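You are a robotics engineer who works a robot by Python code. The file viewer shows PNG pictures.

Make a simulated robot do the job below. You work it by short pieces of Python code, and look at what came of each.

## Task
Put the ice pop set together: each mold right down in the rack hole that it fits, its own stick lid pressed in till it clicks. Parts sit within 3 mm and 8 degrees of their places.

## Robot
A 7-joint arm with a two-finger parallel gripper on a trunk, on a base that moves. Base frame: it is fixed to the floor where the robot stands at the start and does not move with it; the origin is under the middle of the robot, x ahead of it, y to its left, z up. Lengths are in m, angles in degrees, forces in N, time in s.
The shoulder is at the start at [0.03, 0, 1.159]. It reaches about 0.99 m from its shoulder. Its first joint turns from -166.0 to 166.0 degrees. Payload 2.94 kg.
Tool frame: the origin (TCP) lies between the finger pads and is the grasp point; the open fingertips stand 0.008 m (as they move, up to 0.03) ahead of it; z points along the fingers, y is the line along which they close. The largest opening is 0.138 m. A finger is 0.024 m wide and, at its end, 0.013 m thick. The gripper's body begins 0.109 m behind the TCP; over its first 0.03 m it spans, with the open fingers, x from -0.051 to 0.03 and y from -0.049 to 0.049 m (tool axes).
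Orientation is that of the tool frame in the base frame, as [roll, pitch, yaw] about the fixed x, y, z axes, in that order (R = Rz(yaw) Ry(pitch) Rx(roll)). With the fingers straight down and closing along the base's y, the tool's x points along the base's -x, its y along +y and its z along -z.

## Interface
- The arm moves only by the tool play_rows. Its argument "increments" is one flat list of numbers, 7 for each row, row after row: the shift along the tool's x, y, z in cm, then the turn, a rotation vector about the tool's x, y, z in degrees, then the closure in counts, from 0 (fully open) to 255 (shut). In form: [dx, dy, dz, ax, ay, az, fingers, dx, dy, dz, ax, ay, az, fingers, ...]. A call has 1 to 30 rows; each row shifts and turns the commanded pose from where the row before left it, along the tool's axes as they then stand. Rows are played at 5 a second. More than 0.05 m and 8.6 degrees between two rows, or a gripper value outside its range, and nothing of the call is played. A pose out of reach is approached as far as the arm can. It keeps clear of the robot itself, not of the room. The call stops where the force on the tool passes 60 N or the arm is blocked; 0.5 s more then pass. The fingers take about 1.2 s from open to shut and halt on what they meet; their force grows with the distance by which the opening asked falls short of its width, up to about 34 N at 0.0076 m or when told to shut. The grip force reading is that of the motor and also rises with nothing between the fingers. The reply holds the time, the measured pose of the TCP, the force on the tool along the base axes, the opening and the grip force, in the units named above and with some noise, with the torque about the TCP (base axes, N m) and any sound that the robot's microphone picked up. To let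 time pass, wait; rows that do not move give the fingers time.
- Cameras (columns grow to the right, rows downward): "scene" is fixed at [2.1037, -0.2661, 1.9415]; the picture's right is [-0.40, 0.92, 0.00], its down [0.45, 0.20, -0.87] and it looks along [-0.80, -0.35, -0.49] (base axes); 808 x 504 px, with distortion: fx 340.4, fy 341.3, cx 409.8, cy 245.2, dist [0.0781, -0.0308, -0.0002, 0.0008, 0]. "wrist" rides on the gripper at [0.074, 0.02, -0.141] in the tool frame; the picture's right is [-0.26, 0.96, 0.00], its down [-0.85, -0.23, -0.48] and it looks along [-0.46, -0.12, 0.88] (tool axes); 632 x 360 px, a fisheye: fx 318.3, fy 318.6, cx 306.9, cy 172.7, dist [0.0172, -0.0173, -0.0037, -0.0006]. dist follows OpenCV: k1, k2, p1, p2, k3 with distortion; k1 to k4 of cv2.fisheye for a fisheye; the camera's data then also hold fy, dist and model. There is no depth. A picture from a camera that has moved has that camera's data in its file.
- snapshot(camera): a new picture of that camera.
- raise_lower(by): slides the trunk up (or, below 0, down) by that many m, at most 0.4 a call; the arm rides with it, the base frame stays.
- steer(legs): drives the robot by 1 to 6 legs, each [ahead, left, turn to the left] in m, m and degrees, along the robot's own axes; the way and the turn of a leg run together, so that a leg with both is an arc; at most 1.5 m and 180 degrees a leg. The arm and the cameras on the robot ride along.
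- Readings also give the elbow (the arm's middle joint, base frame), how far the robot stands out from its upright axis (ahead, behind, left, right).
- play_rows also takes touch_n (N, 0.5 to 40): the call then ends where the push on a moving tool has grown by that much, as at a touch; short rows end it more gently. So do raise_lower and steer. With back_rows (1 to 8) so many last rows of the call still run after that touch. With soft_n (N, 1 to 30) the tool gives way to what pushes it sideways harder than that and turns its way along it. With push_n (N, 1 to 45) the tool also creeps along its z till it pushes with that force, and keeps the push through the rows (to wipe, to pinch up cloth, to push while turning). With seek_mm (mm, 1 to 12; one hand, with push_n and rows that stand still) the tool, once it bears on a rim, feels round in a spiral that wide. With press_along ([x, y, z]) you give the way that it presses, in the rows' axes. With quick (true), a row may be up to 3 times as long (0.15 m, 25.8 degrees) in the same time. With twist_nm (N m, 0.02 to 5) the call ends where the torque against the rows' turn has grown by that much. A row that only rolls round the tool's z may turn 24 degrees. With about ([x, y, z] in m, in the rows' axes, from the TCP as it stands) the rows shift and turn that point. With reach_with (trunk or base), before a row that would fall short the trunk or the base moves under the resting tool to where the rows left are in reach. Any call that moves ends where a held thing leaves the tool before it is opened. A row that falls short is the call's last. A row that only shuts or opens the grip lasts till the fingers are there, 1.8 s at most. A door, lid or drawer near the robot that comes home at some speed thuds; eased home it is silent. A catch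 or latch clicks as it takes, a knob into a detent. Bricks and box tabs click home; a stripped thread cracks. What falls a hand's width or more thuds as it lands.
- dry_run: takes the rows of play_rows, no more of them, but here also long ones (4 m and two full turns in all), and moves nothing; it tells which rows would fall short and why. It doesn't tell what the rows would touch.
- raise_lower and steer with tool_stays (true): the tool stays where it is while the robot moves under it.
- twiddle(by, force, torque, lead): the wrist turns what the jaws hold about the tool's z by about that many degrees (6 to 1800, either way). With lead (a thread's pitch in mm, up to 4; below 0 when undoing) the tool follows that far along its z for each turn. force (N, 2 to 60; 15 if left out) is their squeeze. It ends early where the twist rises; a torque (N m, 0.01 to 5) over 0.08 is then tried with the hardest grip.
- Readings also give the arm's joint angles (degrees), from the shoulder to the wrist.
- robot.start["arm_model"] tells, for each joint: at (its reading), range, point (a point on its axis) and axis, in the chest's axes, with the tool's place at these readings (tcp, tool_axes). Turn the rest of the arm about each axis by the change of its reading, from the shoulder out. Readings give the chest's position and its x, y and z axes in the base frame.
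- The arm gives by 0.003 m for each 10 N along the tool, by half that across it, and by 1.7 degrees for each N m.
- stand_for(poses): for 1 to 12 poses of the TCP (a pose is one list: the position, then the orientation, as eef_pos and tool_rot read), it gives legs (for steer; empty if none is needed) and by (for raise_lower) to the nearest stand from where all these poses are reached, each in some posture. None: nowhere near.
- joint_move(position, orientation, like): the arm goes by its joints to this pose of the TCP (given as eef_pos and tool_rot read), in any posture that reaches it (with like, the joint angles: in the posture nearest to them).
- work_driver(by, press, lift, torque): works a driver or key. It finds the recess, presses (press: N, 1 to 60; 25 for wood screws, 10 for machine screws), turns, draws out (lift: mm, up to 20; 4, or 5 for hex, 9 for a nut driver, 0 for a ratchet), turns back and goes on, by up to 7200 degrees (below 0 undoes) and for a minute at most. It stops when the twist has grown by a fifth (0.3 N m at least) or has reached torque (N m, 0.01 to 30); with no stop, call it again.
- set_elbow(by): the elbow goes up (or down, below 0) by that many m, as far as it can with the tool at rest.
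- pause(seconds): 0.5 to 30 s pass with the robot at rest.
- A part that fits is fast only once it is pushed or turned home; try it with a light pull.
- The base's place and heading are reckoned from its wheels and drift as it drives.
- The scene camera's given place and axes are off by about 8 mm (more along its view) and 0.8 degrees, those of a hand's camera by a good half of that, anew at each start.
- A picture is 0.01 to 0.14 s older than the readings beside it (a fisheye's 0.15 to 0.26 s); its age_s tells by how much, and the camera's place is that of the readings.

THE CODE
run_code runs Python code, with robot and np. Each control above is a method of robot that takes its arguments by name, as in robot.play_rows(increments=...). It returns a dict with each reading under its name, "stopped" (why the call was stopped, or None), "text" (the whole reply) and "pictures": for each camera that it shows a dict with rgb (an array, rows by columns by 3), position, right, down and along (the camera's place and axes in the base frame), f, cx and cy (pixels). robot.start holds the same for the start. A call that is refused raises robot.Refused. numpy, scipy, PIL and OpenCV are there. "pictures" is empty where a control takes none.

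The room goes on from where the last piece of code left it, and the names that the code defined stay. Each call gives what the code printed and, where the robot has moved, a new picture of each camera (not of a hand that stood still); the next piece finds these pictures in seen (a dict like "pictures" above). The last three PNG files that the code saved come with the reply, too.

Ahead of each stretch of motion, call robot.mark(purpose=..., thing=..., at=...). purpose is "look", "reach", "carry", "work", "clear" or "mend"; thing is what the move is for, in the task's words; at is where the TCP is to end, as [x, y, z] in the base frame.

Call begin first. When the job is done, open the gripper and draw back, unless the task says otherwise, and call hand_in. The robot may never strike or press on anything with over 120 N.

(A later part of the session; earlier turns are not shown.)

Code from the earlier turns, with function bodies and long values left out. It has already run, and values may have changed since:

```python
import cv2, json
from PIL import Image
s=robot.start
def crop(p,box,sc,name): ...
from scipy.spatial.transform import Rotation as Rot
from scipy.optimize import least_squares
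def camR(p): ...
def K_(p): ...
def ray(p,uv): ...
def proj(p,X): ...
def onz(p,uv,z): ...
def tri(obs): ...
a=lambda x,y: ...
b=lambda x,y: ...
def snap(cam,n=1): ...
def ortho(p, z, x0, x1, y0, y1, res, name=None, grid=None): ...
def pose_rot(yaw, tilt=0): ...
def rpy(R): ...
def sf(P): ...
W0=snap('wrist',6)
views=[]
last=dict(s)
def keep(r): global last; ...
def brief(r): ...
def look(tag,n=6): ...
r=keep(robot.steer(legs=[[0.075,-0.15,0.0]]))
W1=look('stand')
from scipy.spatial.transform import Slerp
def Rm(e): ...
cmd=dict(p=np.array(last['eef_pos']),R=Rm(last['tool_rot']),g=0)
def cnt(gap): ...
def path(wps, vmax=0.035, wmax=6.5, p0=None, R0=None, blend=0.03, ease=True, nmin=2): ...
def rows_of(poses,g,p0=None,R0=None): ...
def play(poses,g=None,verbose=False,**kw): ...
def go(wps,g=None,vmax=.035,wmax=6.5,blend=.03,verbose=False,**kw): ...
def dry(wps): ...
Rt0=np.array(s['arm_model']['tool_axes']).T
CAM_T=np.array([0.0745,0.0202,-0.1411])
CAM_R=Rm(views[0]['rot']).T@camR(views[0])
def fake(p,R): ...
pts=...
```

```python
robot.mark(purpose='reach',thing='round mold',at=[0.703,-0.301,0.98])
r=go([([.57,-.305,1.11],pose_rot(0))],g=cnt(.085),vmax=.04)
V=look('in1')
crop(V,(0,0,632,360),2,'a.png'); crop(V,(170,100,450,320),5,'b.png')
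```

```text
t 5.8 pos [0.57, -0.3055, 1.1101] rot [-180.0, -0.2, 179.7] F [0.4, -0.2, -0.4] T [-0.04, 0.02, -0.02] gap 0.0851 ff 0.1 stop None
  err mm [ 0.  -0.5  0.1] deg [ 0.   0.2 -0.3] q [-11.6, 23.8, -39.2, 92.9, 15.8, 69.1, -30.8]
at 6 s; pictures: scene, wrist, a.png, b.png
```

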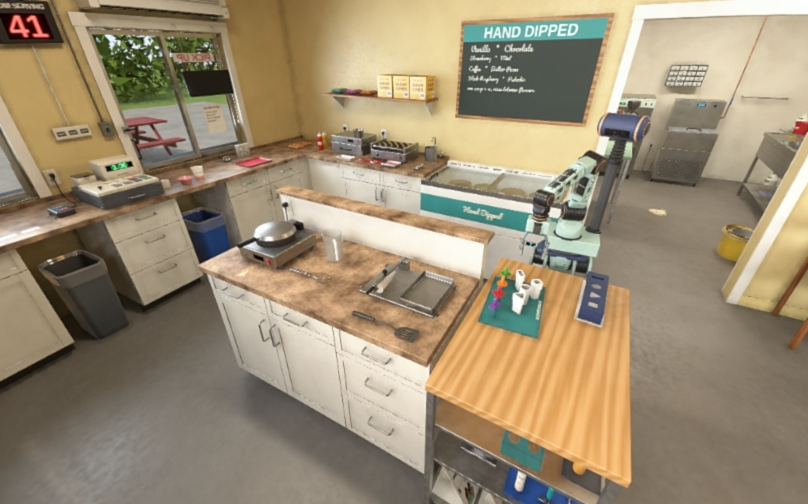

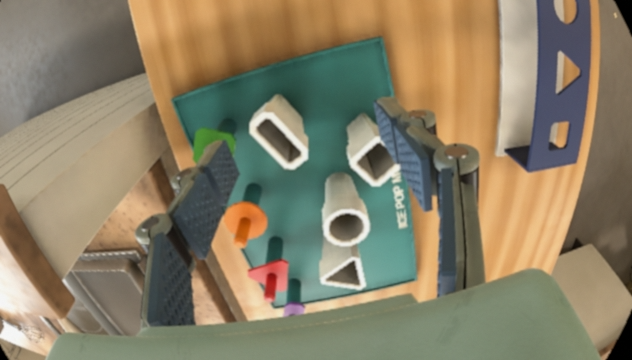

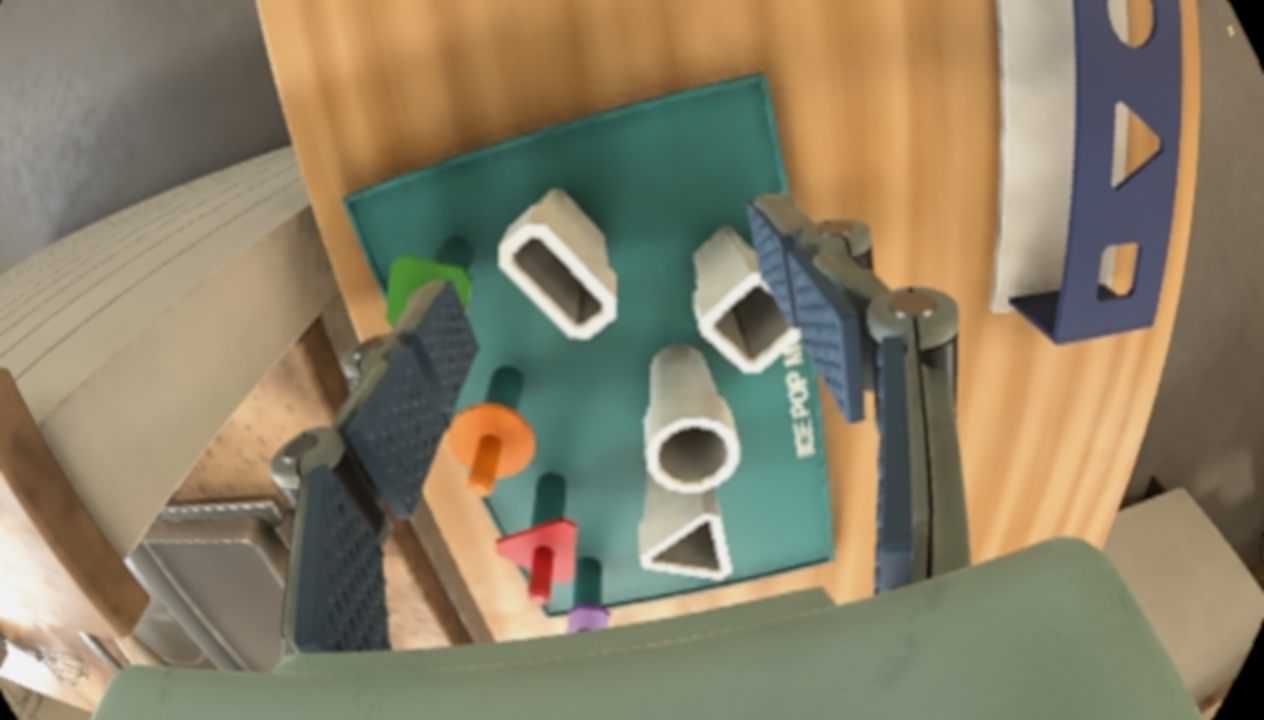

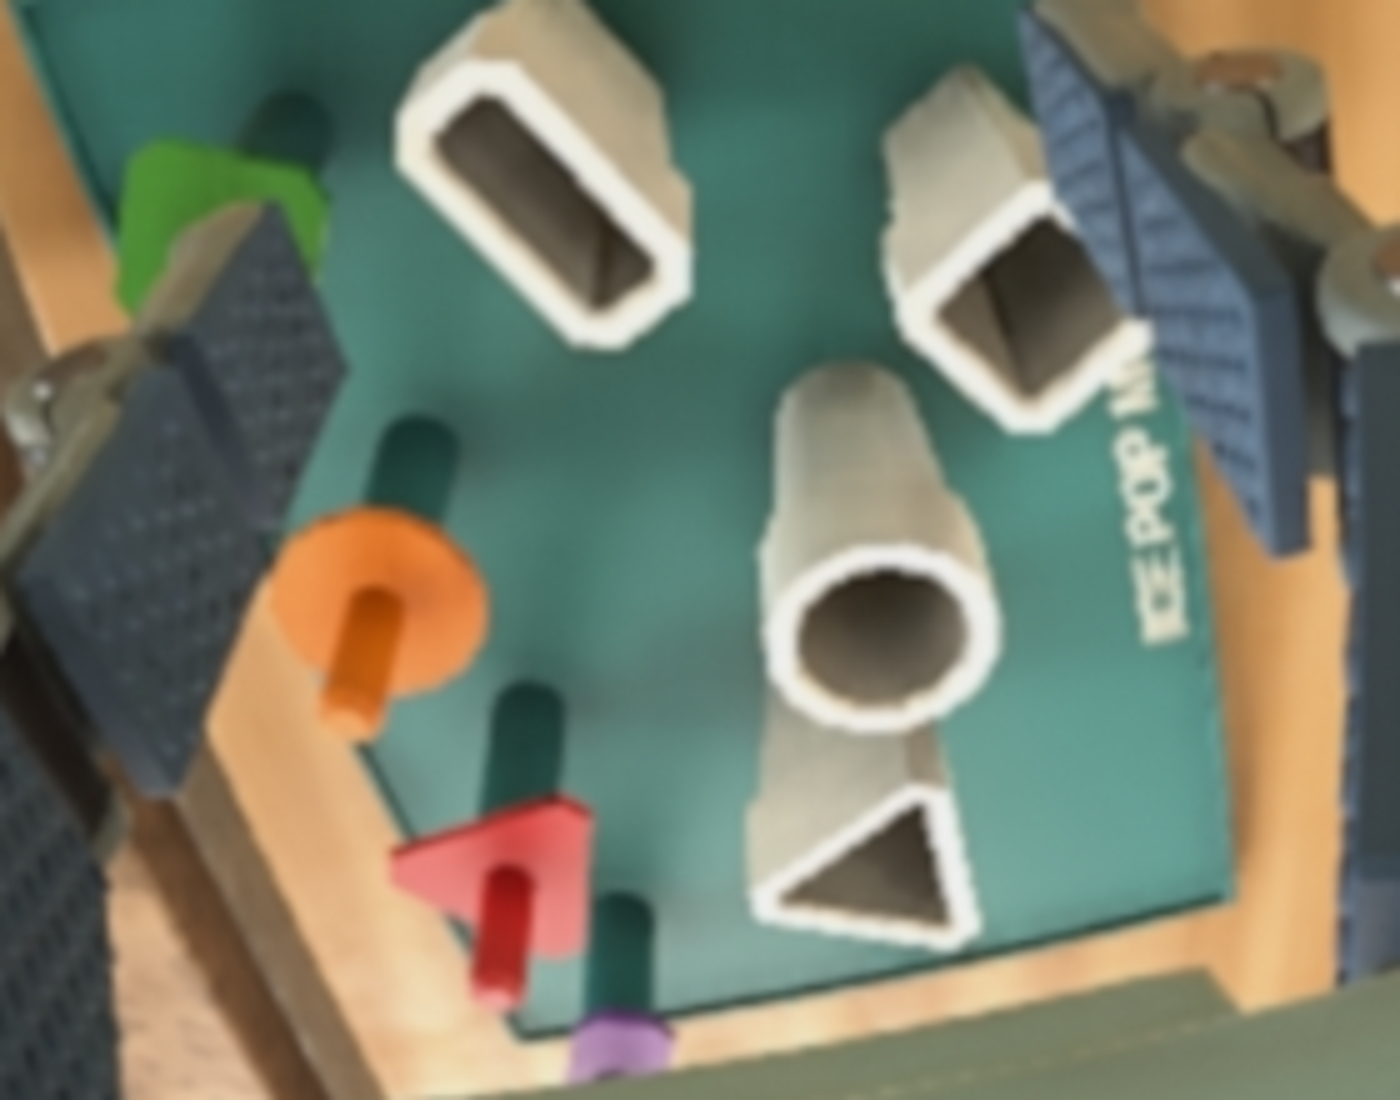

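```python
def mk(x0,y0,sc): return lambda x,y:(x0+(x+.5)/sc-.5,y0+(y+.5)/sc-.5)
c1=mk(335,180,7); c2=mk(170,100,5); c3=mk(0,0,2)
print('round',tri([(W1,c1(700,730)),(V,c2(882,638))]))
print('bar',tri([(W1,c1(558,505)),(V,c2(543,207))]))
print('sq',tri([(W1,c1(843,540)),(V,c2(1035,308))]))
print('mat',tri([(W1,c1(28,250)),(V,c3(346,201))]),tri([(W1,c1(873,36)),(V,c3(764,75))]))
print('orange disc',tri([(W1,c1(328,720)),(V,c2(378,602))]))
ortho(V,.99,.54,.84,-.46,-.21,.0003,'a.png',.02)
ortho(V,.966,.45,.75,-.1,.08,.0003,'b.png',.02)
def tcp_of(v):
    R=camR(v)@CAM_R.T; return v['position']-R@CAM_T,R
CAM_R=Rt0.T@camR(views[0]); u,_,vt=np.linalg.svd(CAM_R); CAM_R=u@vt
CAM_T=np.mean([(camR(v)@CAM_R.T).T@(v['position']-v['eef']) for v in views],0); print(CAM_T)
for v in views: p,R=tcp_of(v); print(p,rpy(R),v['eef'],v['rot'])
```

```text
round (array([ 0.7091, -0.3005,  0.9854]), [array([-0.3,  0.5]), array([ 0.7, -1. ])])
bar (array([ 0.5962, -0.3397,  0.9866]), [array([-0.3,  0.4]), array([ 0.6, -0.7])])
sq (array([ 0.6409, -0.2568,  0.9858]), [array([-0.2,  0.1]), array([ 0.3, -0.3])])
mat (array([ 0.5413, -0.4652,  0.8963]), [array([-0.6,  0.8]), array([ 1. , -1.3])]) (array([ 0.5405, -0.211 ,  0.8935]), [array([-0.2,  0.1]), array([ 0.4, -0.2])])
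orange disc (array([ 0.6843, -0.4093,  0.9663]), [array([-0.3,  0.6]), array([ 0.5, -1. ])])
[ 0.0737  0.0194 -0.142 ]
[ 0.1656 -0.2951  1.2609] [179.9943   0.0115 179.9885] [ 0.1665 -0.2954  1.2616] [-180.     0.1 -180. ]
[ 0.2405 -0.4463  1.2608] [179.9257   0.0629 179.8665] [ 0.2401 -0.4462  1.2605] [-180.     0.1  179.9]
[ 0.5705 -0.3058  1.1105] [179.8821  -0.124  179.7809] [ 0.57   -0.3055  1.1101] [-180.    -0.2  179.7]
at 6 s; pictures: a.png, b.png
```

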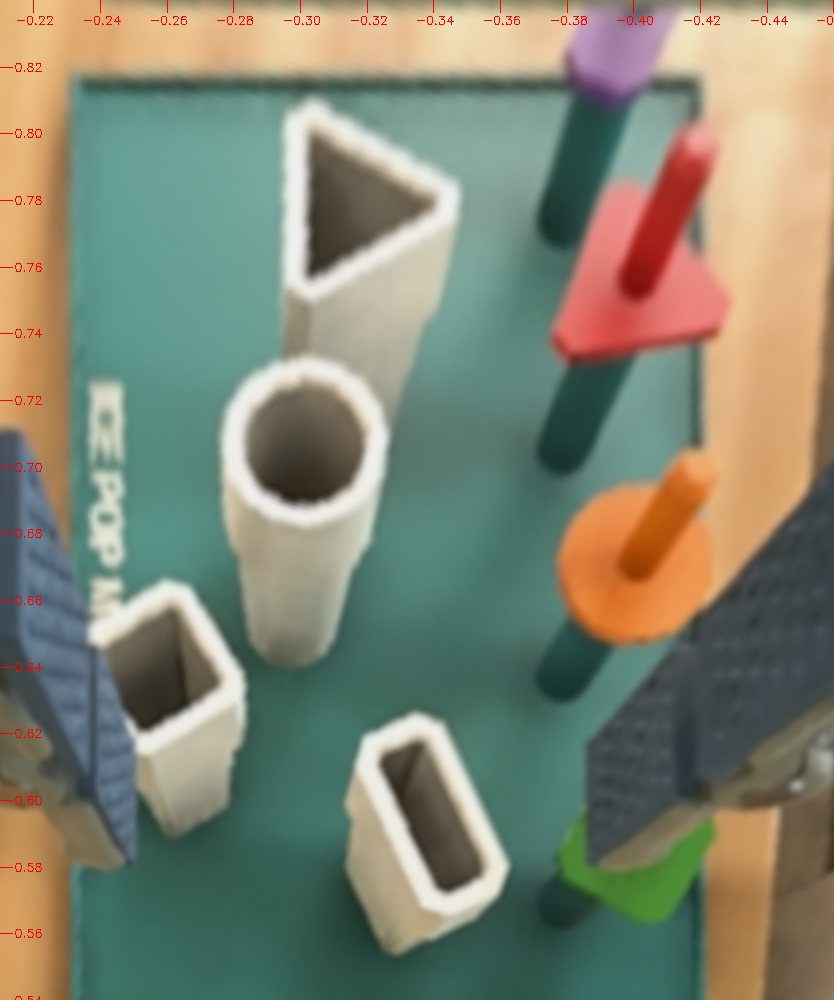

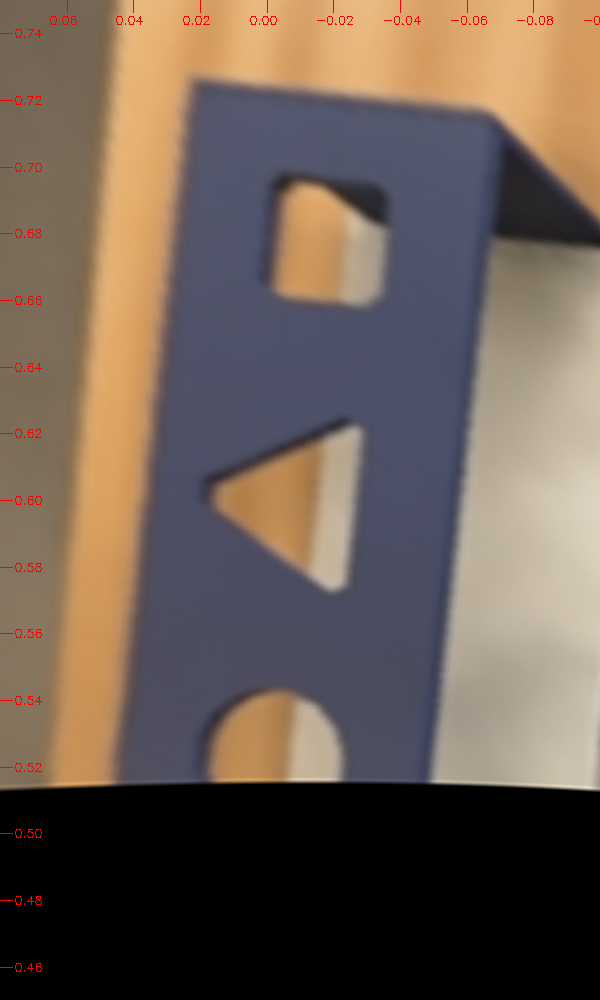

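```python
def zoom(p,box,sc,gam=1.0,lines=None,pts=None,grid=10):
    rgb=p['rgb'] if isinstance(p,dict) else p
    im=np.array(Image.fromarray(rgb).crop(box).resize(((box[2]-box[0])*sc,(box[3]-box[1])*sc),Image.BICUBIC))
    im=np.ascontiguousarray((255*(im/255.)**gam).astype(np.uint8))
    T=lambda uv:((np.array(uv,float)-box[:2]+.5)*sc-.5)
    if grid:
        for u in range(-(-box[0]//grid)*grid,box[2],grid):
            x=int(T([u,0])[0]); cv2.line(im,(x,0),(x,8),(255,0,0),1); cv2.putText(im,str(u),(x-12,20),0,.38,(255,0,0),1)
        for v_ in range(-(-box[1]//grid)*grid,box[3],grid):
            y=int(T([0,v_])[1]); cv2.line(im,(0,y),(8,y),(255,0,0),1); cv2.putText(im,str(v_),(10,y+4),0,.38,(255,0,0),1)
    for L in (lines or []): cv2.polylines(im,[(T(L)*16).astype(np.int32)],False,(255,0,255),1,cv2.LINE_AA,4)
    for q in (pts if pts is not None else []): cv2.circle(im,tuple((T(q)*16).astype(int).tolist()),24,(0,255,0),-1,cv2.LINE_AA,4)
    return im
def save(name,*ims):
    h=max(i.shape[0] for i in ims); Image.fromarray(np.hstack([np.pad(i,((0,h-i.shape[0]),(0,4),(0,0))) for i in ims])).save(name)
save('a.png',zoom(W1,(130,155,200,245),9,.7),zoom(W1,(420,88,490,178),9,.7))
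save('b.png',zoom(V,(160,130,250,270),7,.6),zoom(V,(365,85,455,225),7,.6))
```

```text
at 6 s; pictures: a.png, b.png
```

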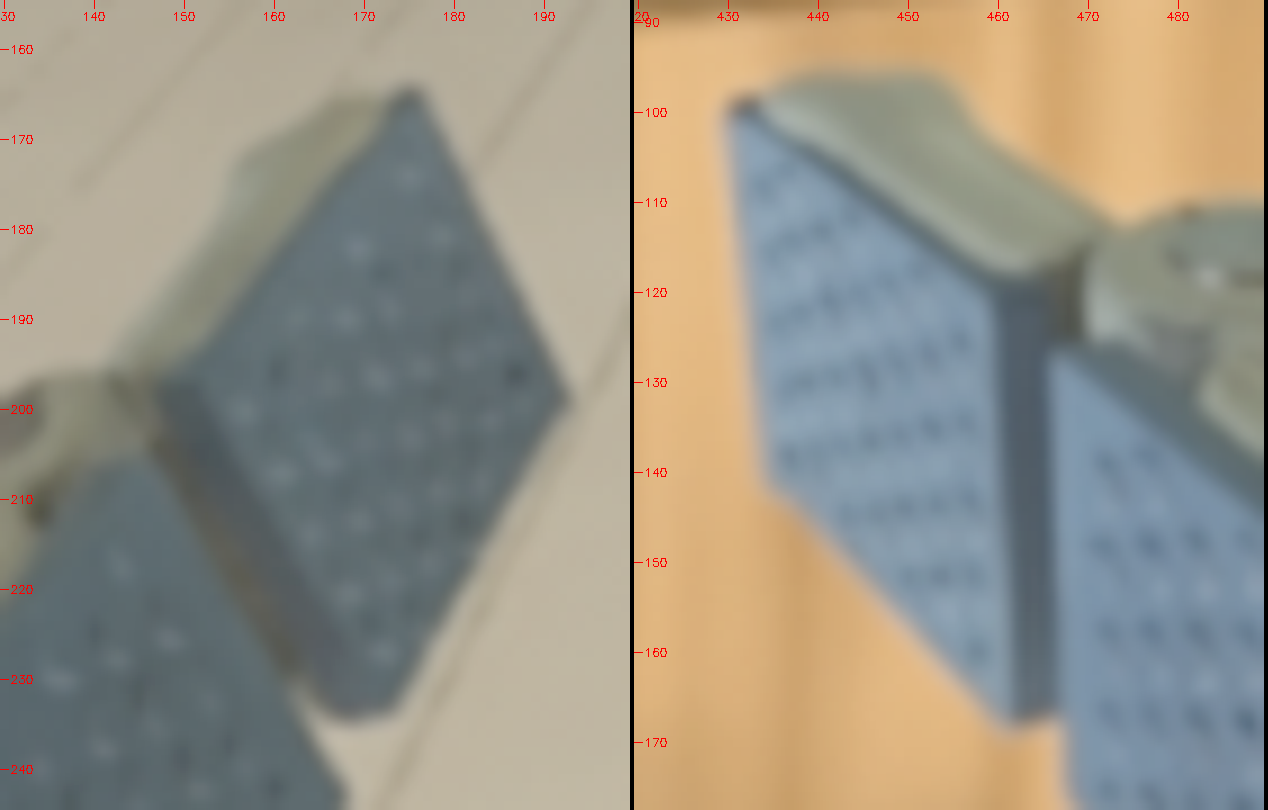

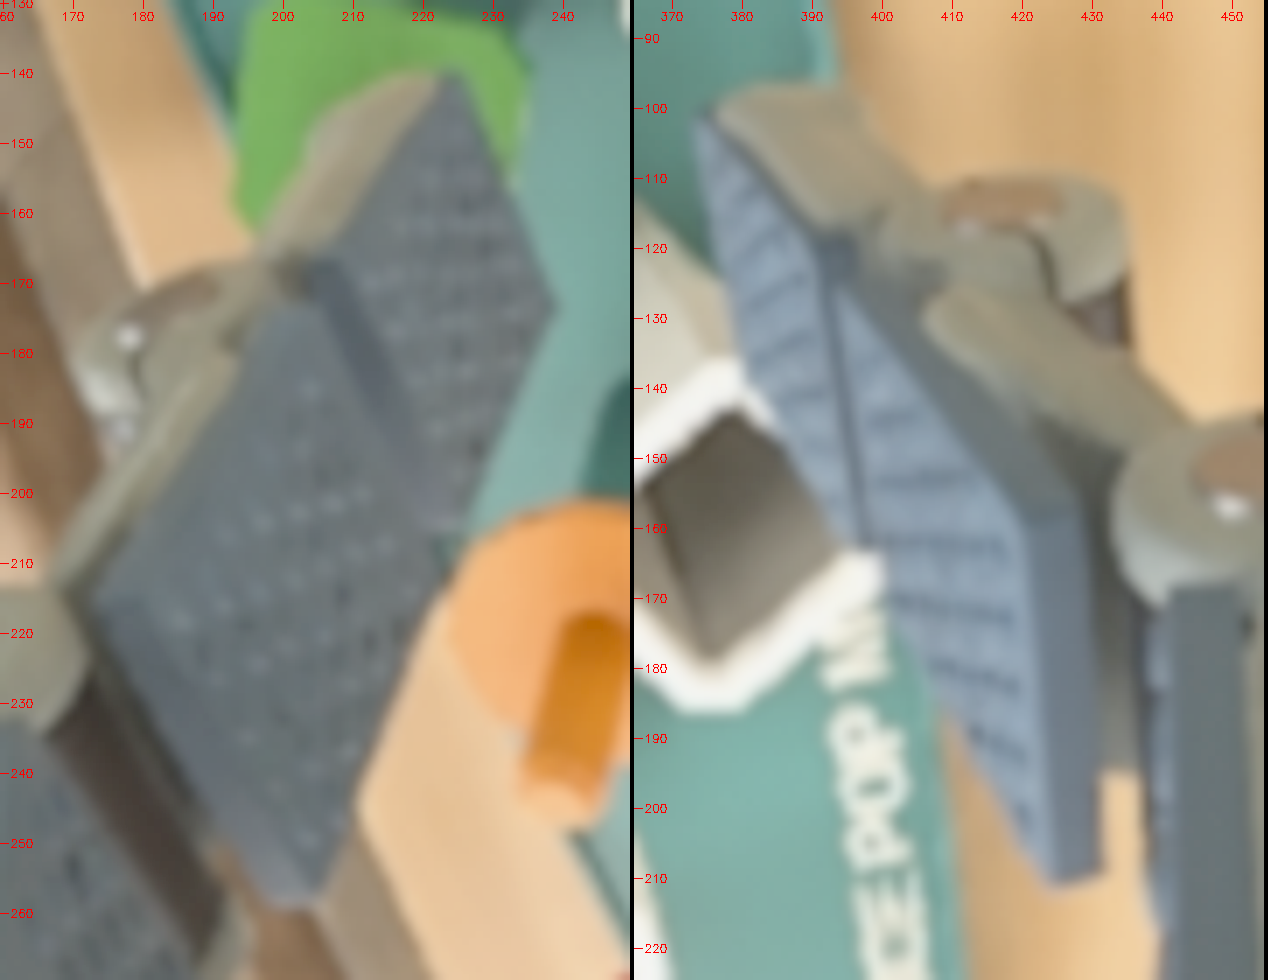

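```python
L1=mk(130,155,9); R1=lambda x,y:mk(420,88,9)(x-634,y); L2=mk(160,130,7); R2=lambda x,y:mk(365,85,7)(x-634,y)
# (gap, side, xsign, tip(1)/back(0), uv)
padobs=[(.1379,-1,1,1,L1(420,86)),(.1379,-1,-1,1,L1(573,402)),(.1379,-1,-1,0,L1(394,716)),(.1379,-1,1,0,L1(192,382)),
(.1379,1,1,1,R1(726,99)),(.1379,1,-1,1,R1(764,485)),(.1379,1,-1,0,R1(1012,735)),(.1379,1,1,0,R1(996,293)),
(.0851,-1,1,1,L2(459,70)),(.0851,-1,-1,1,L2(559,308)),(.0851,-1,1,0,L2(337,262)),
(.0851,1,1,1,R2(693,111)),(.0851,1,-1,1,R2(745,376)),(.0851,1,1,0,R2(814,247))]
def toolcam(he=np.zeros(6)):
    q=dict(W0); q['position']=CAM_T+he[:3]; C=CAM_R@Rot.from_rotvec(he[3:]).as_matrix(); q['right'],q['down'],q['along']=C.T; return q
tc=toolcam()
for g,sd,xs,tip,uv in padobs:
    d=ray(tc,uv)[0]; X=tc['position']+d*((sd*g/2-tc['position'][1])/d[1]); print(g,sd,xs,tip,X)
def res(x):
    q=toolcam(x[:6]); w,l,z1,z2,e=x[6:]; out=[]
    for g,sd,xs,tip,uv in padobs:
        z=z1 if g>.1 else z2
        out+=list((proj(q,[xs*w,sd*(g/2+e),z-(0 if tip else l)])[0]-uv)/.5)
    return np.r_[out,x[:3]/.004,x[3:6]/.007,e/.001,(z1-.008)/.001]
f=least_squares(res,np.r_[np.zeros(6),.012,.028,.008,.02,0]); print(f.x[:3]*1e3,np.degrees(f.x[3:6]),f.x[6:]*1e3,f.fun.round(1))
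print(np.sqrt(np.diag(np.linalg.inv(f.jac.T@f.jac)))*1e3)
```

```text
0.1379 -1 1 1 [ 0.0209 -0.0689  0.0049]
0.1379 -1 -1 1 [-0.0024 -0.0689  0.0047]
0.1379 -1 -1 0 [-0.0014 -0.0689 -0.0283]
0.1379 -1 1 0 [ 0.0214 -0.0689 -0.0292]
0.1379 1 1 1 [0.0205 0.0689 0.0072]
0.1379 1 -1 1 [-0.0041  0.0689  0.0081]
0.1379 1 -1 0 [-0.0016  0.069  -0.0283]
0.1379 1 1 0 [ 0.0218  0.0689 -0.0288]
0.0851 -1 1 1 [ 0.0214 -0.0425  0.0207]
0.0851 -1 -1 1 [-0.0016 -0.0425  0.0215]
0.0851 -1 1 0 [ 0.0221 -0.0425 -0.0142]
0.0851 1 1 1 [0.0198 0.0425 0.0269]
0.0851 1 -1 1 [-0.0033  0.0425  0.0261]
0.0851 1 1 0 [ 0.023   0.0426 -0.0152]
[-9.6111 -0.5162 -0.8483] [0.5755 0.2553 0.0967] [11.7621 34.8132  8.053  25.5687  1.1777] [-0.5 -0.7 -0.8 -1.4 -0.4  3.2  0.4 -0.3  0.2 -0.3  1.1 -3.2 -0.4  0.7 -1.7  0.8 -0.5 -0.4 -1.2  0.8  2.4 -1.3  2.  -0.1  1.8  0.8 -2.   1.2 -2.4
 -0.1 -0.2  1.4  0.6  0.2  1.2  0.1]
[0.5883 0.69   1.4299 4.0095 3.8353 1.1734 0.1003 0.4127 0.9724 1.0971 0.398 ]
at 6 s; pictures: none, as the robot has not moved
```

```python
HE=f.x[:6].copy()
def cal(v,he=None,dv=None):
    he=HE if he is None else he
    p,R=tcp_of(v)
    if dv is not None: p=p+dv[:3]; R=Rot.from_rotvec(dv[3:]).as_matrix()@R
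    q=dict(v); q['position']=p+R@(CAM_T+he[:3]); C=R@CAM_R@Rot.from_rotvec(he[3:]).as_matrix(); q['right'],q['down'],q['along']=C.T; return q
A,B=cal(W1),cal(V)
print('round',tri([(A,c1(700,730)),(B,c2(882,638))]))
print('bar',tri([(A,c1(558,505)),(B,c2(543,207))]))
print('sq',tri([(A,c1(843,540)),(B,c2(1035,308))]))
X=tri([(A,c1(700,730)),(B,c2(882,638))])[0]
r=go([([X[0],X[1],1.06],pose_rot(-22))],g=cnt(.078),vmax=.035)
V3=look('above round')
save('a.png',zoom(V3,(0,0,632,360),2,grid=50))
```

```text
round (array([ 0.7172, -0.2982,  0.982 ]), [array([-0.7,  1. ]), array([ 1.3, -2. ])])
bar (array([ 0.6036, -0.3377,  0.984 ]), [array([-0.7,  0.8]), array([ 1.4, -1.7])])
sq (array([ 0.6497, -0.254 ,  0.9819]), [array([-0.5,  0.4]), array([ 1.1, -0.9])])
t 7.7 pos [0.7197, -0.2979, 1.0598] rot [-180.0, 0.0, 157.8] F [0.4, -0.2, 0.3] T [0.03, -0.03, 0.0] gap 0.0784 ff 0.1 stop None
  err mm [ 2.5  0.3 -0.2] deg [-0.   0.  -0.2] q [-3.7, 50.0, -35.9, 58.3, 27.1, 79.1, -4.8]
at 8 s; pictures: scene, wrist, a.png
```

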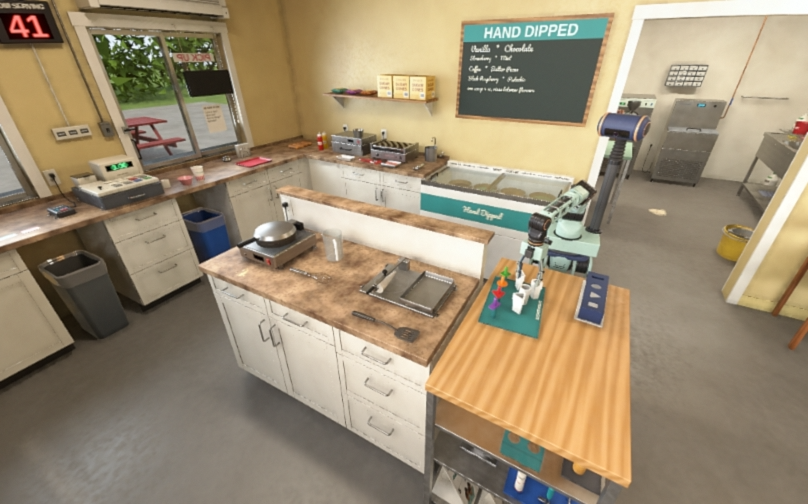

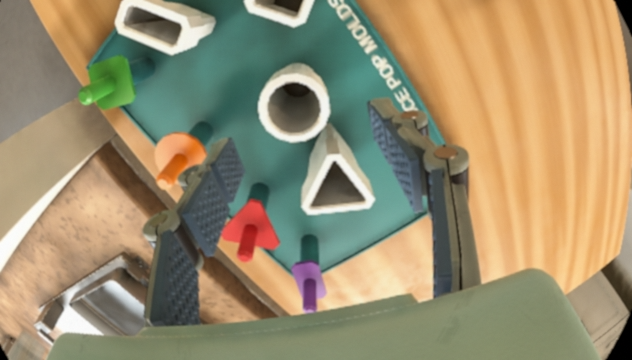

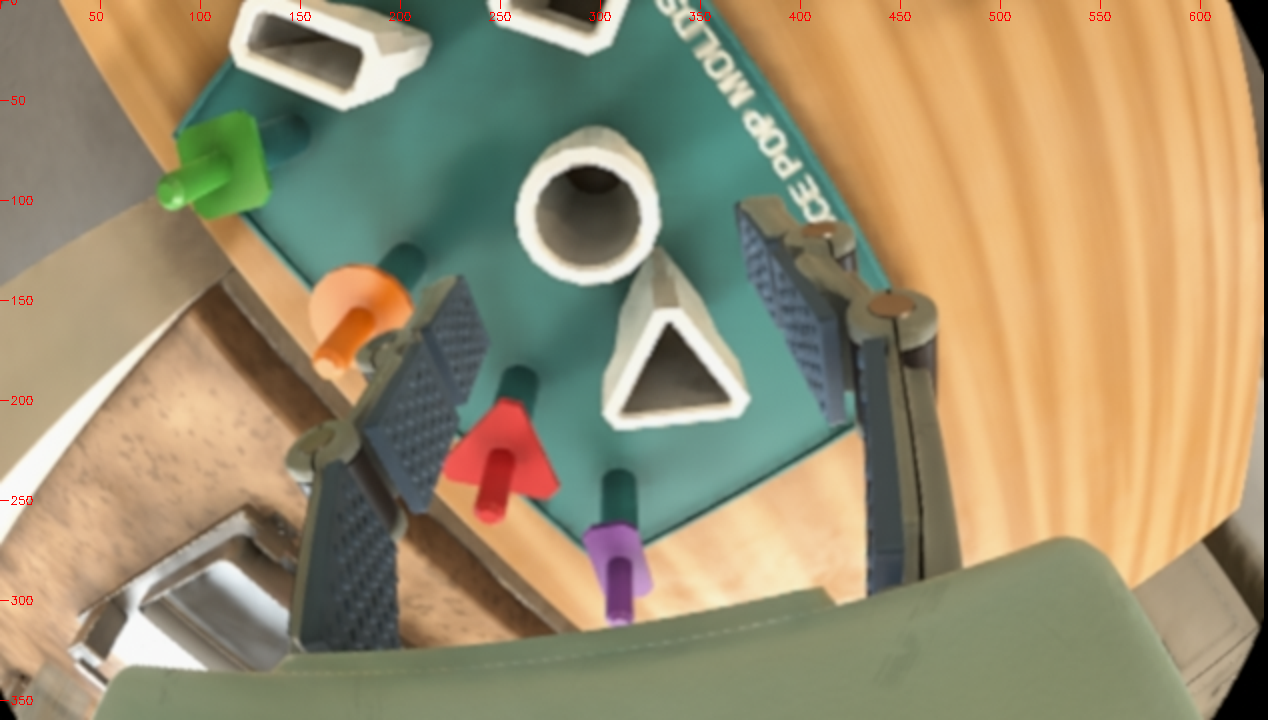

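```python
from scipy.ndimage import map_coordinates, gaussian_filter1d
def shape(kind,a,b=None,n=6,frac=.6):
    # points on outline and outward normals (2D); yaw 0: a flat side faces +x (bar: long axis along x)
    if kind=='rd':
        t=np.arange(4*n)/(4*n)*2*np.pi; N=np.c_[np.cos(t),np.sin(t)]; return N*a,N
    if kind=='sq': E=[(k*90,a,a,n) for k in range(4)]
    if kind=='tr': E=[(k*120,a,a*1.732,n+2) for k in range(3)]
    if kind=='bar': E=[(0,a,b*.75,n//2),(90,b,a*1.1,n+3),(180,a,b*.75,n//2),(270,b,a*1.1,n+3)]
    P=[];N=[]
    for ang,d,h,m in E:
        nn=np.array([np.cos(np.radians(ang)),np.sin(np.radians(ang))]); tt=np.array([-nn[1],nn[0]])
        for u in np.linspace(-frac,frac,m): P.append(nn*d+tt*h*u);N.append(nn)
    return np.array(P),np.array(N)
def place(PN,x,y,z,yaw):
    c,s_=np.cos(np.radians(yaw)),np.sin(np.radians(yaw)); M=np.array([[c,-s_],[s_,c]]); P,N=PN
    return np.c_[P@M.T+[x,y],np.full(len(P),z)],np.c_[N@M.T,np.zeros(len(P))]
PAR=dict(mz=.984,wall=.0062,
 rd_x=.7172,rd_y=-.2982,rd_t=0,rd_a=.0182, sq_x=.6497,sq_y=-.254,sq_t=31,sq_a=.0137, bar_x=.6036,bar_y=-.3377,bar_t=27,bar_a=.021,bar_b=.008, tr_x=.791,tr_y=-.314,tr_t=89,tr_a=.0125,
 pw=.0118,pl=.0348,pz1=.008,pz2=.0256,pe=.001,bias=0.)
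for i in range(6): PAR['he%d'%i]=HE[i]
SIG={'he0':.005,'he1':.005,'he2':.005,'he3':.007,'he4':.007,'he5':.007,'pe':.001,'bias':.5,'rd_t':1e-3}
MU={'pz1':.008}; SIG['pz1']=.001
CON={}
def white(c): return c.min(-1)
for k in('rd','sq','bar','tr'):
    CON[k+'_in']=dict(f=lambda P,k=k:place(shape(k,P[k+'_a'],P.get(k+'_b')),P[k+'_x'],P[k+'_y'],P['mz'],P[k+'_t']),sgn=1,ch=white,lev=195,b='bias')
    CON[k+'_out']=dict(f=lambda P,k=k:place(shape(k,P[k+'_a']+P['wall'],P.get(k+'_b',0)+P['wall']),P[k+'_x'],P[k+'_y'],P['mz'],P[k+'_t']),sgn=-1,ch=white,lev=195,b='bias')
def he_of(P): return np.array([P['he%d'%i] for i in range(6)])
def vcam(i,P=None):
    P=PAR if P is None else P
    return cal(views[i],he_of(P),np.array([P.get('v%d_%d'%(i,j),0.) for j in range(6)]))
def imnorm(cam,X,N):
    uv=proj(cam,X); T=np.cross([0,0,1.],N); t=proj(cam,X+T*1e-4)-uv; n=np.c_[t[:,1],-t[:,0]]; n/=np.linalg.norm(n,axis=1,keepdims=True)
    n*=np.sign(((proj(cam,X+N*1e-4)-uv)*n).sum(1))[:,None]; return uv,n
def edges(cam,X,N,sgn,ch,lev=None,rng=2.5,ming=8):
    uv,n=imnorm(cam,X,N); I=ch(cam['rgb'].astype(float)); ss=np.arange(-rng-3,rng+3.01,.1); out=[]
    for j in range(len(uv)):
        if not(4<uv[j,0]<627 and 4<uv[j,1]<355): continue
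        q=uv[j]+ss[:,None]*n[j]; pr=map_coordinates(I,[q[:,1],q[:,0]],order=1,mode='nearest'); g=sgn*gaussian_filter1d(pr,6,order=1)*10
        m=np.abs(ss)<=rng+.01; gi=np.where(m,g,-1e9); i=gi.argmax()
        if abs(ss[i])>rng-.15 or g[i]<ming: continue
        if lev is not None and pr[np.clip(i+sgn*np.arange(8,25),0,len(ss)-1)].max()<lev: continue
        out.append((j,q[i],n[j]))
    return out
OBS={}
def measure(vi,names,rng=2.5,mask=None):
    cam=vcam(vi)
    for nme in names:
        c=CON[nme]; X,N=c['f'](PAR); e=edges(cam,X,N,c['sgn'],c['ch'],c.get('lev'),rng,c.get('ming',8))
        if 'side' in c:
            d=X-cam['position']; d/=np.linalg.norm(d,axis=1,keepdims=True); w=(d*N).sum(1)*c['side']; e=[o for o in e if w[o[0]]>-.03]
        if mask is not None: e=[o for o in e if mask(o[1])]
        if e: OBS[(vi,nme)]=(np.array([o[0] for o in e]),np.array([o[1] for o in e]),np.array([o[2] for o in e]))
        else: OBS.pop((vi,nme),None)
    for j in range(6):
        k='v%d_%d'%(vi,j); PAR.setdefault(k,0.); SIG[k]=VS[j>2]
VS=[.0004,np.radians(.06)]
PTS=[]  # (name, view, uv)
def resid(P,detail=False):
    cams={}; cs={}; out=[]; det={}
    for (vi,nme),(idx,uv,n) in OBS.items():
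        if vi not in cams: cams[vi]=vcam(vi,P)
        if nme not in cs: cs[nme]=CON[nme]['f'](P)[0]
        r_=((proj(cams[vi],cs[nme][idx])-uv)*n).sum(1)-CON[nme]['sgn']*P.get(CON[nme].get('b'),0); det[(vi,nme)]=r_
        r_=r_/.5; out.append(np.sign(r_)*np.sqrt(2*np.log1p(r_**2/2)))
    for nme,vi,uv in PTS:
        if vi not in cams: cams[vi]=vcam(vi,P)
        r_=proj(cams[vi],[P[nme+c] for c in'XYZ'])[0]-uv; det[(vi,nme)]=r_; out.append(r_/.5)
    q=toolcam(he_of(P))
    X=[[xs*P['pw'],sd*(g/2+P['pe']),(P['pz1'] if g>.1 else P['pz2'])-(0 if tip else P['pl'])] for g,sd,xs,tip,uv in padobs]
    r_=(proj(q,X)-[o[4] for o in padobs]).ravel(); det['pads']=r_; out.append(r_/PADS)
    out.append(np.array([(P[k]-MU.get(k,0))/SIG[k] for k in SIG]))
    return det if detail else np.concatenate(out)
PADS=1.0
def solve(free=None,show=True):
    global HE,SD
    ks=[k for k in PAR if free is None or free(k)]; x0=np.array([PAR[k] for k in ks],float)
    sc=np.array([1. if k.endswith('_t') or k.startswith('bias') else 1e-3 for k in ks])
    f=least_squares(lambda x:np.r_[resid({**PAR,**dict(zip(ks,x0+x*sc))}),x*.01],np.zeros(len(ks)),max_nfev=25,diff_step=None)
    PAR.update(zip(ks,x0+f.x*sc)); HE=he_of(PAR); SD=dict(zip(ks,np.sqrt(np.diag(np.linalg.inv(f.jac.T@f.jac)))))
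    if show:
        print('; '.join('%s %.1f±%.1f'%(k,PAR[k]/c,SD[k]) for k,c in zip(ks,sc) if not k.startswith('v')))
def report():
    print('; '.join('%s n%d %.2f'%(k,len(v),np.sqrt(np.mean(v**2))) for k,v in resid(PAR,True).items()))
    for i in range(len(views)):
        if 'v%d_0'%i in PAR: print('view',i,np.array([PAR['v%d_%d'%(i,j)]*1e3 for j in range(6)]).round(2))
def overlay(vi,box,sc,names=None,gam=1):
    cam=vcam(vi); names=names or [n for (v,n) in OBS if v==vi]
    L=[proj(cam,CON[n]['f'](PAR)[0]) for n in names]; L=[np.r_[l,l[:1]] for l in L]
    pts=[u for n in names if (vi,n) in OBS for u in OBS[(vi,n)][1]]
    return zoom(cam,box,sc,gam,L,pts,grid=20)
M=lambda *ks:[k+e for k in ks for e in('_in','_out')]
save('a.png',overlay(3,(100,0,400,230),4,M('rd','sq','bar','tr')))
save('b.png',overlay(2,(230,90,420,300),4,M('rd','sq','bar','tr')))
```

```text
at 8 s; pictures: a.png, b.png
```

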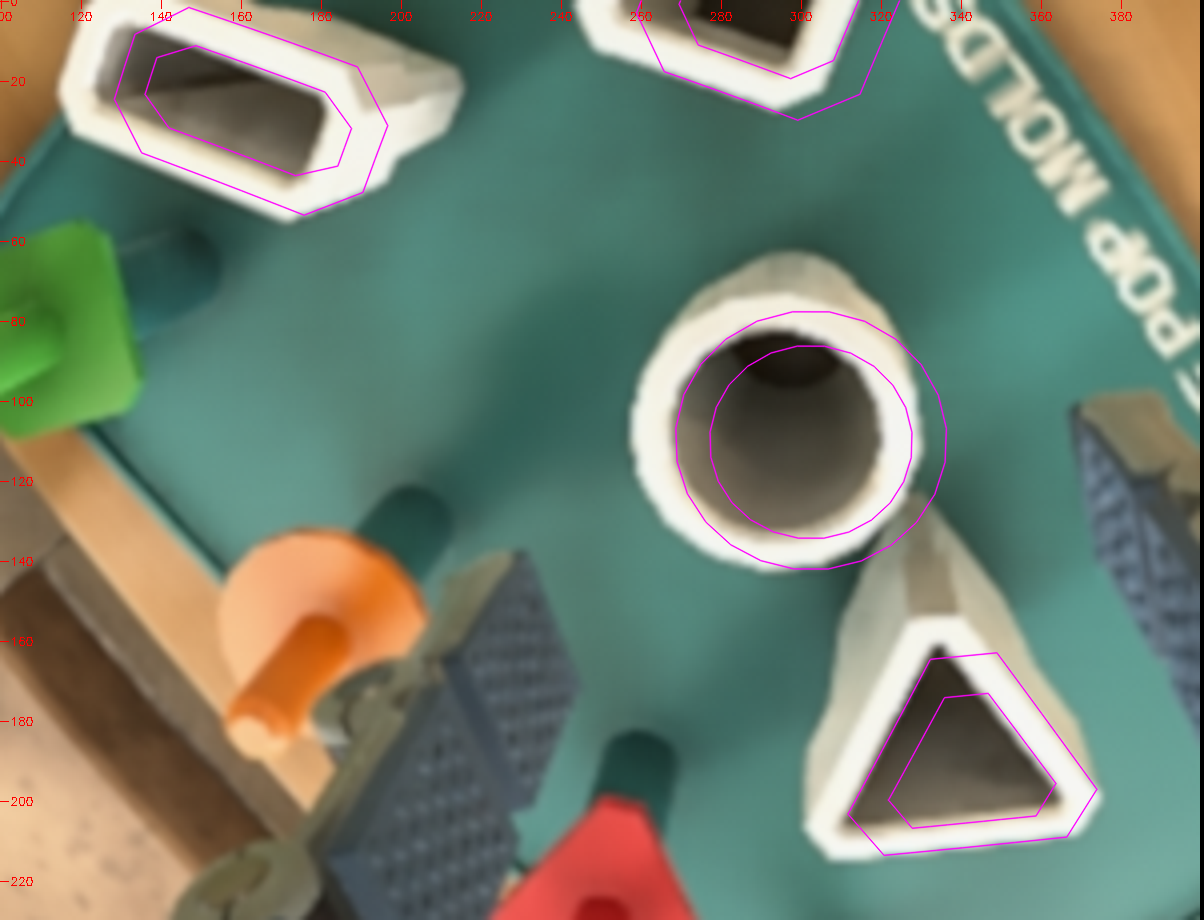

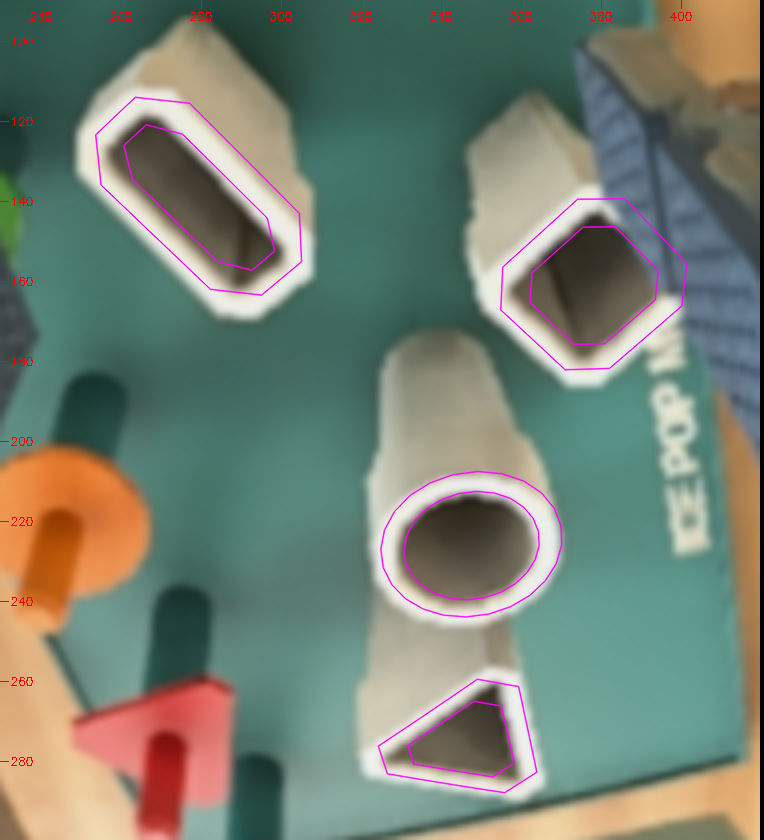

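```python
c4=mk(100,0,4); c5=mk(230,90,4)
PTS[:]=[('prd',1,c1(700,730)),('prd',2,c2(882,638)),('prd',3,c4(777,431)),('pbar',1,c1(558,505)),('pbar',2,c2(543,207)),('pbar',3,c4(211,102)),('psq',1,c1(843,540)),('psq',2,c2(1035,308)),
('pta',2,c5(499,684)),('pta',3,c4(940,643)),('ptb',2,c5(385,758)),('ptb',3,c4(838,830)),('ptc',2,c5(519,780)),('ptc',3,c4(1063,805)),
('pm1',1,c1(28,250)),('pm1',2,c3(346,201)),('pm1',3,c3(174,133)),('pm2',1,c1(873,36)),('pm2',2,c3(764,75))]
def initpts():
    for n in set(p[0] for p in PTS):
        X,e=tri([(vcam(v),uv) for m,v,uv in PTS if m==n]); PAR.update({n+c:X[i] for i,c in enumerate('XYZ')})
for n in sorted(set(p[0] for p in PTS)): print(n,tri([(views[v],uv) for m,v,uv in PTS if m==n]))
initpts()
for v in (1,2,3): measure(v,[])
fr=lambda k:k[0] in 'phv'
solve(fr);report()
PADS=1e3; solve(fr);report()
for v in views: p,R=tcp_of(v); print(p,rpy(R),v['eef'],v['rot'])
```

```text
pbar (array([ 0.5933, -0.3388,  0.9897]), [array([0.5, 0.3]), array([ 0.3, -2.4]), array([-0.4,  2.9])])
pm1 (array([ 0.5375, -0.4631,  0.9027]), [array([0.3, 1.1]), array([-0.8, -3.3]), array([1.2, 1.6])])
pm2 (array([ 0.5405, -0.211 ,  0.8935]), [array([-0.2,  0.1]), array([ 0.4, -0.2])])
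prd (array([ 0.7042, -0.3001,  0.9893]), [array([0.4, 0.4]), array([ 0.5, -2.4]), array([-0.8,  2.9])])
psq (array([ 0.6409, -0.2568,  0.9858]), [array([-0.2,  0.1]), array([ 0.3, -0.3])])
pta (array([ 0.7519, -0.2998,  0.9947]), [array([ 1.1, -0.8]), array([-1.2,  1.7])])
ptb (array([ 0.7735, -0.3387,  0.9942]), [array([ 0.3, -0.3]), array([-0.2,  0.5])])
ptc (array([ 0.7988, -0.3015,  0.9907]), [array([ 0.9, -0.8]), array([-0.9,  1.5])])
pw 11.8±0.2; pl 33.8±0.6; pz1 8.0±1.0; pz2 24.7±1.3; pe 0.7±0.6; he0 -7.7±0.7; he1 -0.6±0.5; he2 1.7±1.7; he3 -7.3±3.1; he4 8.3±2.6; he5 4.8±1.9; ptbX 779.0±1.6; ptbY -338.1±1.0; ptbZ 999.6±2.8; ptcX 803.0±2.2; ptcY -301.3±0.8; ptcZ 997.2±3.3; prdX 710.6±0.9; prdY -299.4±0.6; prdZ 996.9±2.3; pm1X 549.6±1.2; pm1Y -459.9±1.0; pm1Z 905.6±2.0; psqX 644.3±1.9; psqY -257.3±0.8; psqZ 997.6±3.5; pm2X 549.8±1.3; pm2Y -211.2±1.1; pm2Z 902.4±3.1; ptaX 758.3±1.4; ptaY -299.9±0.7; ptaZ 999.4±2.8; pbarX 603.5±0.9; pbarY -337.6±0.6; pbarZ 993.0±1.9
(1, 'prd') n2 0.13; (2, 'prd') n2 0.29; (3, 'prd') n2 0.23; (1, 'pbar') n2 0.22; (2, 'pbar') n2 0.14; (3, 'pbar') n2 0.10; (1, 'psq') n2 0.02; (2, 'psq') n2 0.01; (2, 'pta') n2 0.07; (3, 'pta') n2 0.05; (2, 'ptb') n2 0.59; (3, 'ptb') n2 0.39; (2, 'ptc') n2 0.09; (3, 'ptc') n2 0.06; (1, 'pm1') n2 0.78; (2, 'pm1') n2 0.91; (3, 'pm1') n2 0.59; (1, 'pm2') n2 0.42; (2, 'pm2') n2 0.23; pads n28 0.82
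view 1 [ 0.24 -0.02  0.08 -0.23 -0.76  0.05]
view 2 [-0.55  0.03  0.2  -0.08  0.66 -0.67]
view 3 [ 0.31 -0.01 -0.29  0.39 -0.51  0.39]
pw 12.1±83.5; pl 33.5±95.6; pz1 8.0±1.0; pz2 25.1±97.9; pe 0.0±1.0; he0 -4.0±2.4; he1 8.0±3.5; he2 0.1±4.9; he3 -5.9±4.5; he4 5.8±3.8; he5 5.6±4.7; ptbX 781.0±2.5; ptbY -331.3±2.7; ptbZ 995.5±6.3; ptcX 806.1±3.1; ptcY -293.8±2.9; ptcZ 992.5±6.7; prdX 710.8±2.1; prdY -291.5±3.0; prdZ 993.4±5.9; pm1X 546.3±2.7; pm1Y -453.3±2.6; pm1Z 903.7±5.5; psqX 642.6±2.9; psqY -248.8±3.3; psqZ 995.3±6.3; pm2X 546.5±2.9; pm2Y -202.6±3.5; pm2Z 901.1±5.8; ptaX 759.9±2.4; ptaY -292.2±2.9; ptaZ 995.2±6.2; pbarX 601.3±2.4; pbarY -330.0±2.9; pbarZ 990.8±5.4
(1, 'prd') n2 0.10; (2, 'prd') n2 0.38; (3, 'prd') n2 0.27; (1, 'pbar') n2 0.36; (2, 'pbar') n2 0.28; (3, 'pbar') n2 0.17; (1, 'psq') n2 0.14; (2, 'psq') n2 0.06; (2, 'pta') n2 0.10; (3, 'pta') n2 0.06; (2, 'ptb') n2 0.65; (3, 'ptb') n2 0.43; (2, 'ptc') n2 0.09; (3, 'ptc') n2 0.06; (1, 'pm1') n2 0.66; (2, 'pm1') n2 0.67; (3, 'pm1') n2 0.45; (1, 'pm2') n2 0.21; (2, 'pm2') n2 0.11; pads n28 11.32
view 1 [ 0.1  -0.04 -0.   -0.3  -0.26  0.09]
view 2 [-0.22  0.13  0.22  0.01  0.24 -0.45]
view 3 [ 0.12 -0.09 -0.22  0.3  -0.27  0.28]
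[ 0.1656 -0.2951  1.2609] [179.9943   0.0115 179.9885] [ 0.1665 -0.2954  1.2616] [-180.     0.1 -180. ]
[ 0.2405 -0.4463  1.2608] [179.9257   0.0629 179.8665] [ 0.2401 -0.4462  1.2605] [-180.     0.1  179.9]
[ 0.5705 -0.3058  1.1105] [179.8821  -0.124  179.7809] [ 0.57   -0.3055  1.1101] [-180.    -0.2  179.7]
[ 0.7186 -0.2979  1.0611] [-179.8451    0.0252  157.9043] [ 0.7197 -0.2979  1.0598] [-180.     0.   157.8]
at 8 s; pictures: none, as the robot has not moved
```

```python
PADS=.8; solve(fr,False)
PAR.update(mz=.996,rd_x=PAR['prdX'],rd_y=PAR['prdY'],sq_x=PAR['psqX']+.001,sq_y=PAR['psqY'],bar_x=PAR['pbarX'],bar_y=PAR['pbarY'],tr_x=.7825,tr_y=-.3133,rd_a=.0175,bar_a=.0215)
for rng in (3.5,2.5,2):
    measure(1,M('rd','sq','bar'),min(rng,2)); measure(2,M('rd','sq','bar','tr'),rng,mask=lambda u:not(u[0]>378+(u[1]-133)*.45 and u[1]<172)); measure(3,M('rd','sq','bar','tr'),rng)
    solve(show=rng==2)
report()
save('a.png',overlay(3,(100,0,400,230),4))
save('b.png',overlay(2,(230,90,420,300),4),overlay(1,(390,210,480,310),6))
```

```text
mz 994.5±1.6; wall 5.6±0.1; rd_x 711.5±0.7; rd_y -300.5±0.5; rd_t -0.0±0.0; rd_a 18.5±0.1; sq_x 644.9±0.6; sq_y -256.9±0.5; sq_t 31.2±0.5; sq_a 14.8±0.1; bar_x 601.7±0.6; bar_y -337.8±0.5; bar_t 25.0±0.3; bar_a 23.4±0.1; bar_b 8.3±0.1; tr_x 782.5±0.8; tr_y -314.5±0.5; tr_t 89.8±0.3; tr_a 13.9±0.1; pw 11.8±0.2; pl 34.1±0.5; pz1 8.0±1.0; pz2 25.1±1.2; pe 0.9±0.5; bias 0.6±0.1; he0 -8.2±0.6; he1 0.1±0.4; he2 0.8±1.5; he3 -2.7±1.6; he4 3.4±1.7; he5 3.1±1.4; ptbX 780.7±1.3; ptbY -339.4±0.8; ptbZ 996.1±2.2; ptcX 805.8±1.7; ptcY -302.2±0.7; ptcZ 992.5±2.5; prdX 711.2±0.8; prdY -300.0±0.6; prdZ 993.6±1.9; pm1X 547.6±0.8; pm1Y -461.2±0.9; pm1Z 905.3±1.9; psqX 644.6±1.7; psqY -257.4±0.7; psqZ 994.0±2.9; pm2X 548.0±1.0; pm2Y -211.8±0.9; pm2Z 900.6±2.7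; ptaX 759.9±1.2; ptaY -300.7±0.6; ptaZ 995.4±2.2; pbarX 602.4±0.7; pbarY -338.3±0.6; pbarZ 991.7±1.7
(1, 'rd_in') n20 0.14; (1, 'rd_out') n19 0.33; (1, 'sq_in') n24 0.17; (1, 'sq_out') n23 0.39; (1, 'bar_in') n23 0.36; (1, 'bar_out') n22 0.21; (2, 'rd_in') n24 0.37; (2, 'rd_out') n24 0.41; (2, 'sq_in') n17 0.40; (2, 'sq_out') n15 0.38; (2, 'bar_in') n24 0.35; (2, 'bar_out') n24 0.22; (2, 'tr_in') n24 0.34; (2, 'tr_out') n24 0.25; (3, 'rd_in') n23 0.73; (3, 'rd_out') n22 0.38; (3, 'sq_in') n7 0.31; (3, 'sq_out') n9 0.16; (3, 'bar_in') n24 0.35; (3, 'bar_out') n16 0.27; (3, 'tr_in') n23 0.33; (3, 'tr_out') n23 0.27; (1, 'prd') n2 0.09; (2, 'prd') n2 0.31; (3, 'prd') n2 0.21; (1, 'pbar') n2 0.08; (2, 'pbar') n2 0.14; (3, 'pbar') n2 0.13; (1, 'psq') n2 0.07; (2, 'psq') n2 0.03; (2, 'pta') n2 0.02; (3, 'pta') n2 0.01; (2, 'ptb') n2 0.78; (3, 'ptb') n2 0.52; (2, 'ptc') n2 0.05; (3, 'ptc') n2 0.04; (1, 'pm1') n2 0.85; (2, 'pm1') n2 0.94; (3, 'pm1') n2 0.59; (1, 'pm2') n2 0.25; (2, 'pm2') n2 0.14; pads n28 0.77
view 1 [ 0.42  0.12  0.22 -0.   -1.22  0.23]
view 2 [-1.1  -0.13  0.03 -0.53  1.11  0.12]
view 3 [ 0.68  0.01 -0.25  0.4  -0.43 -0.44]
at 8 s; pictures: a.png, b.png
```

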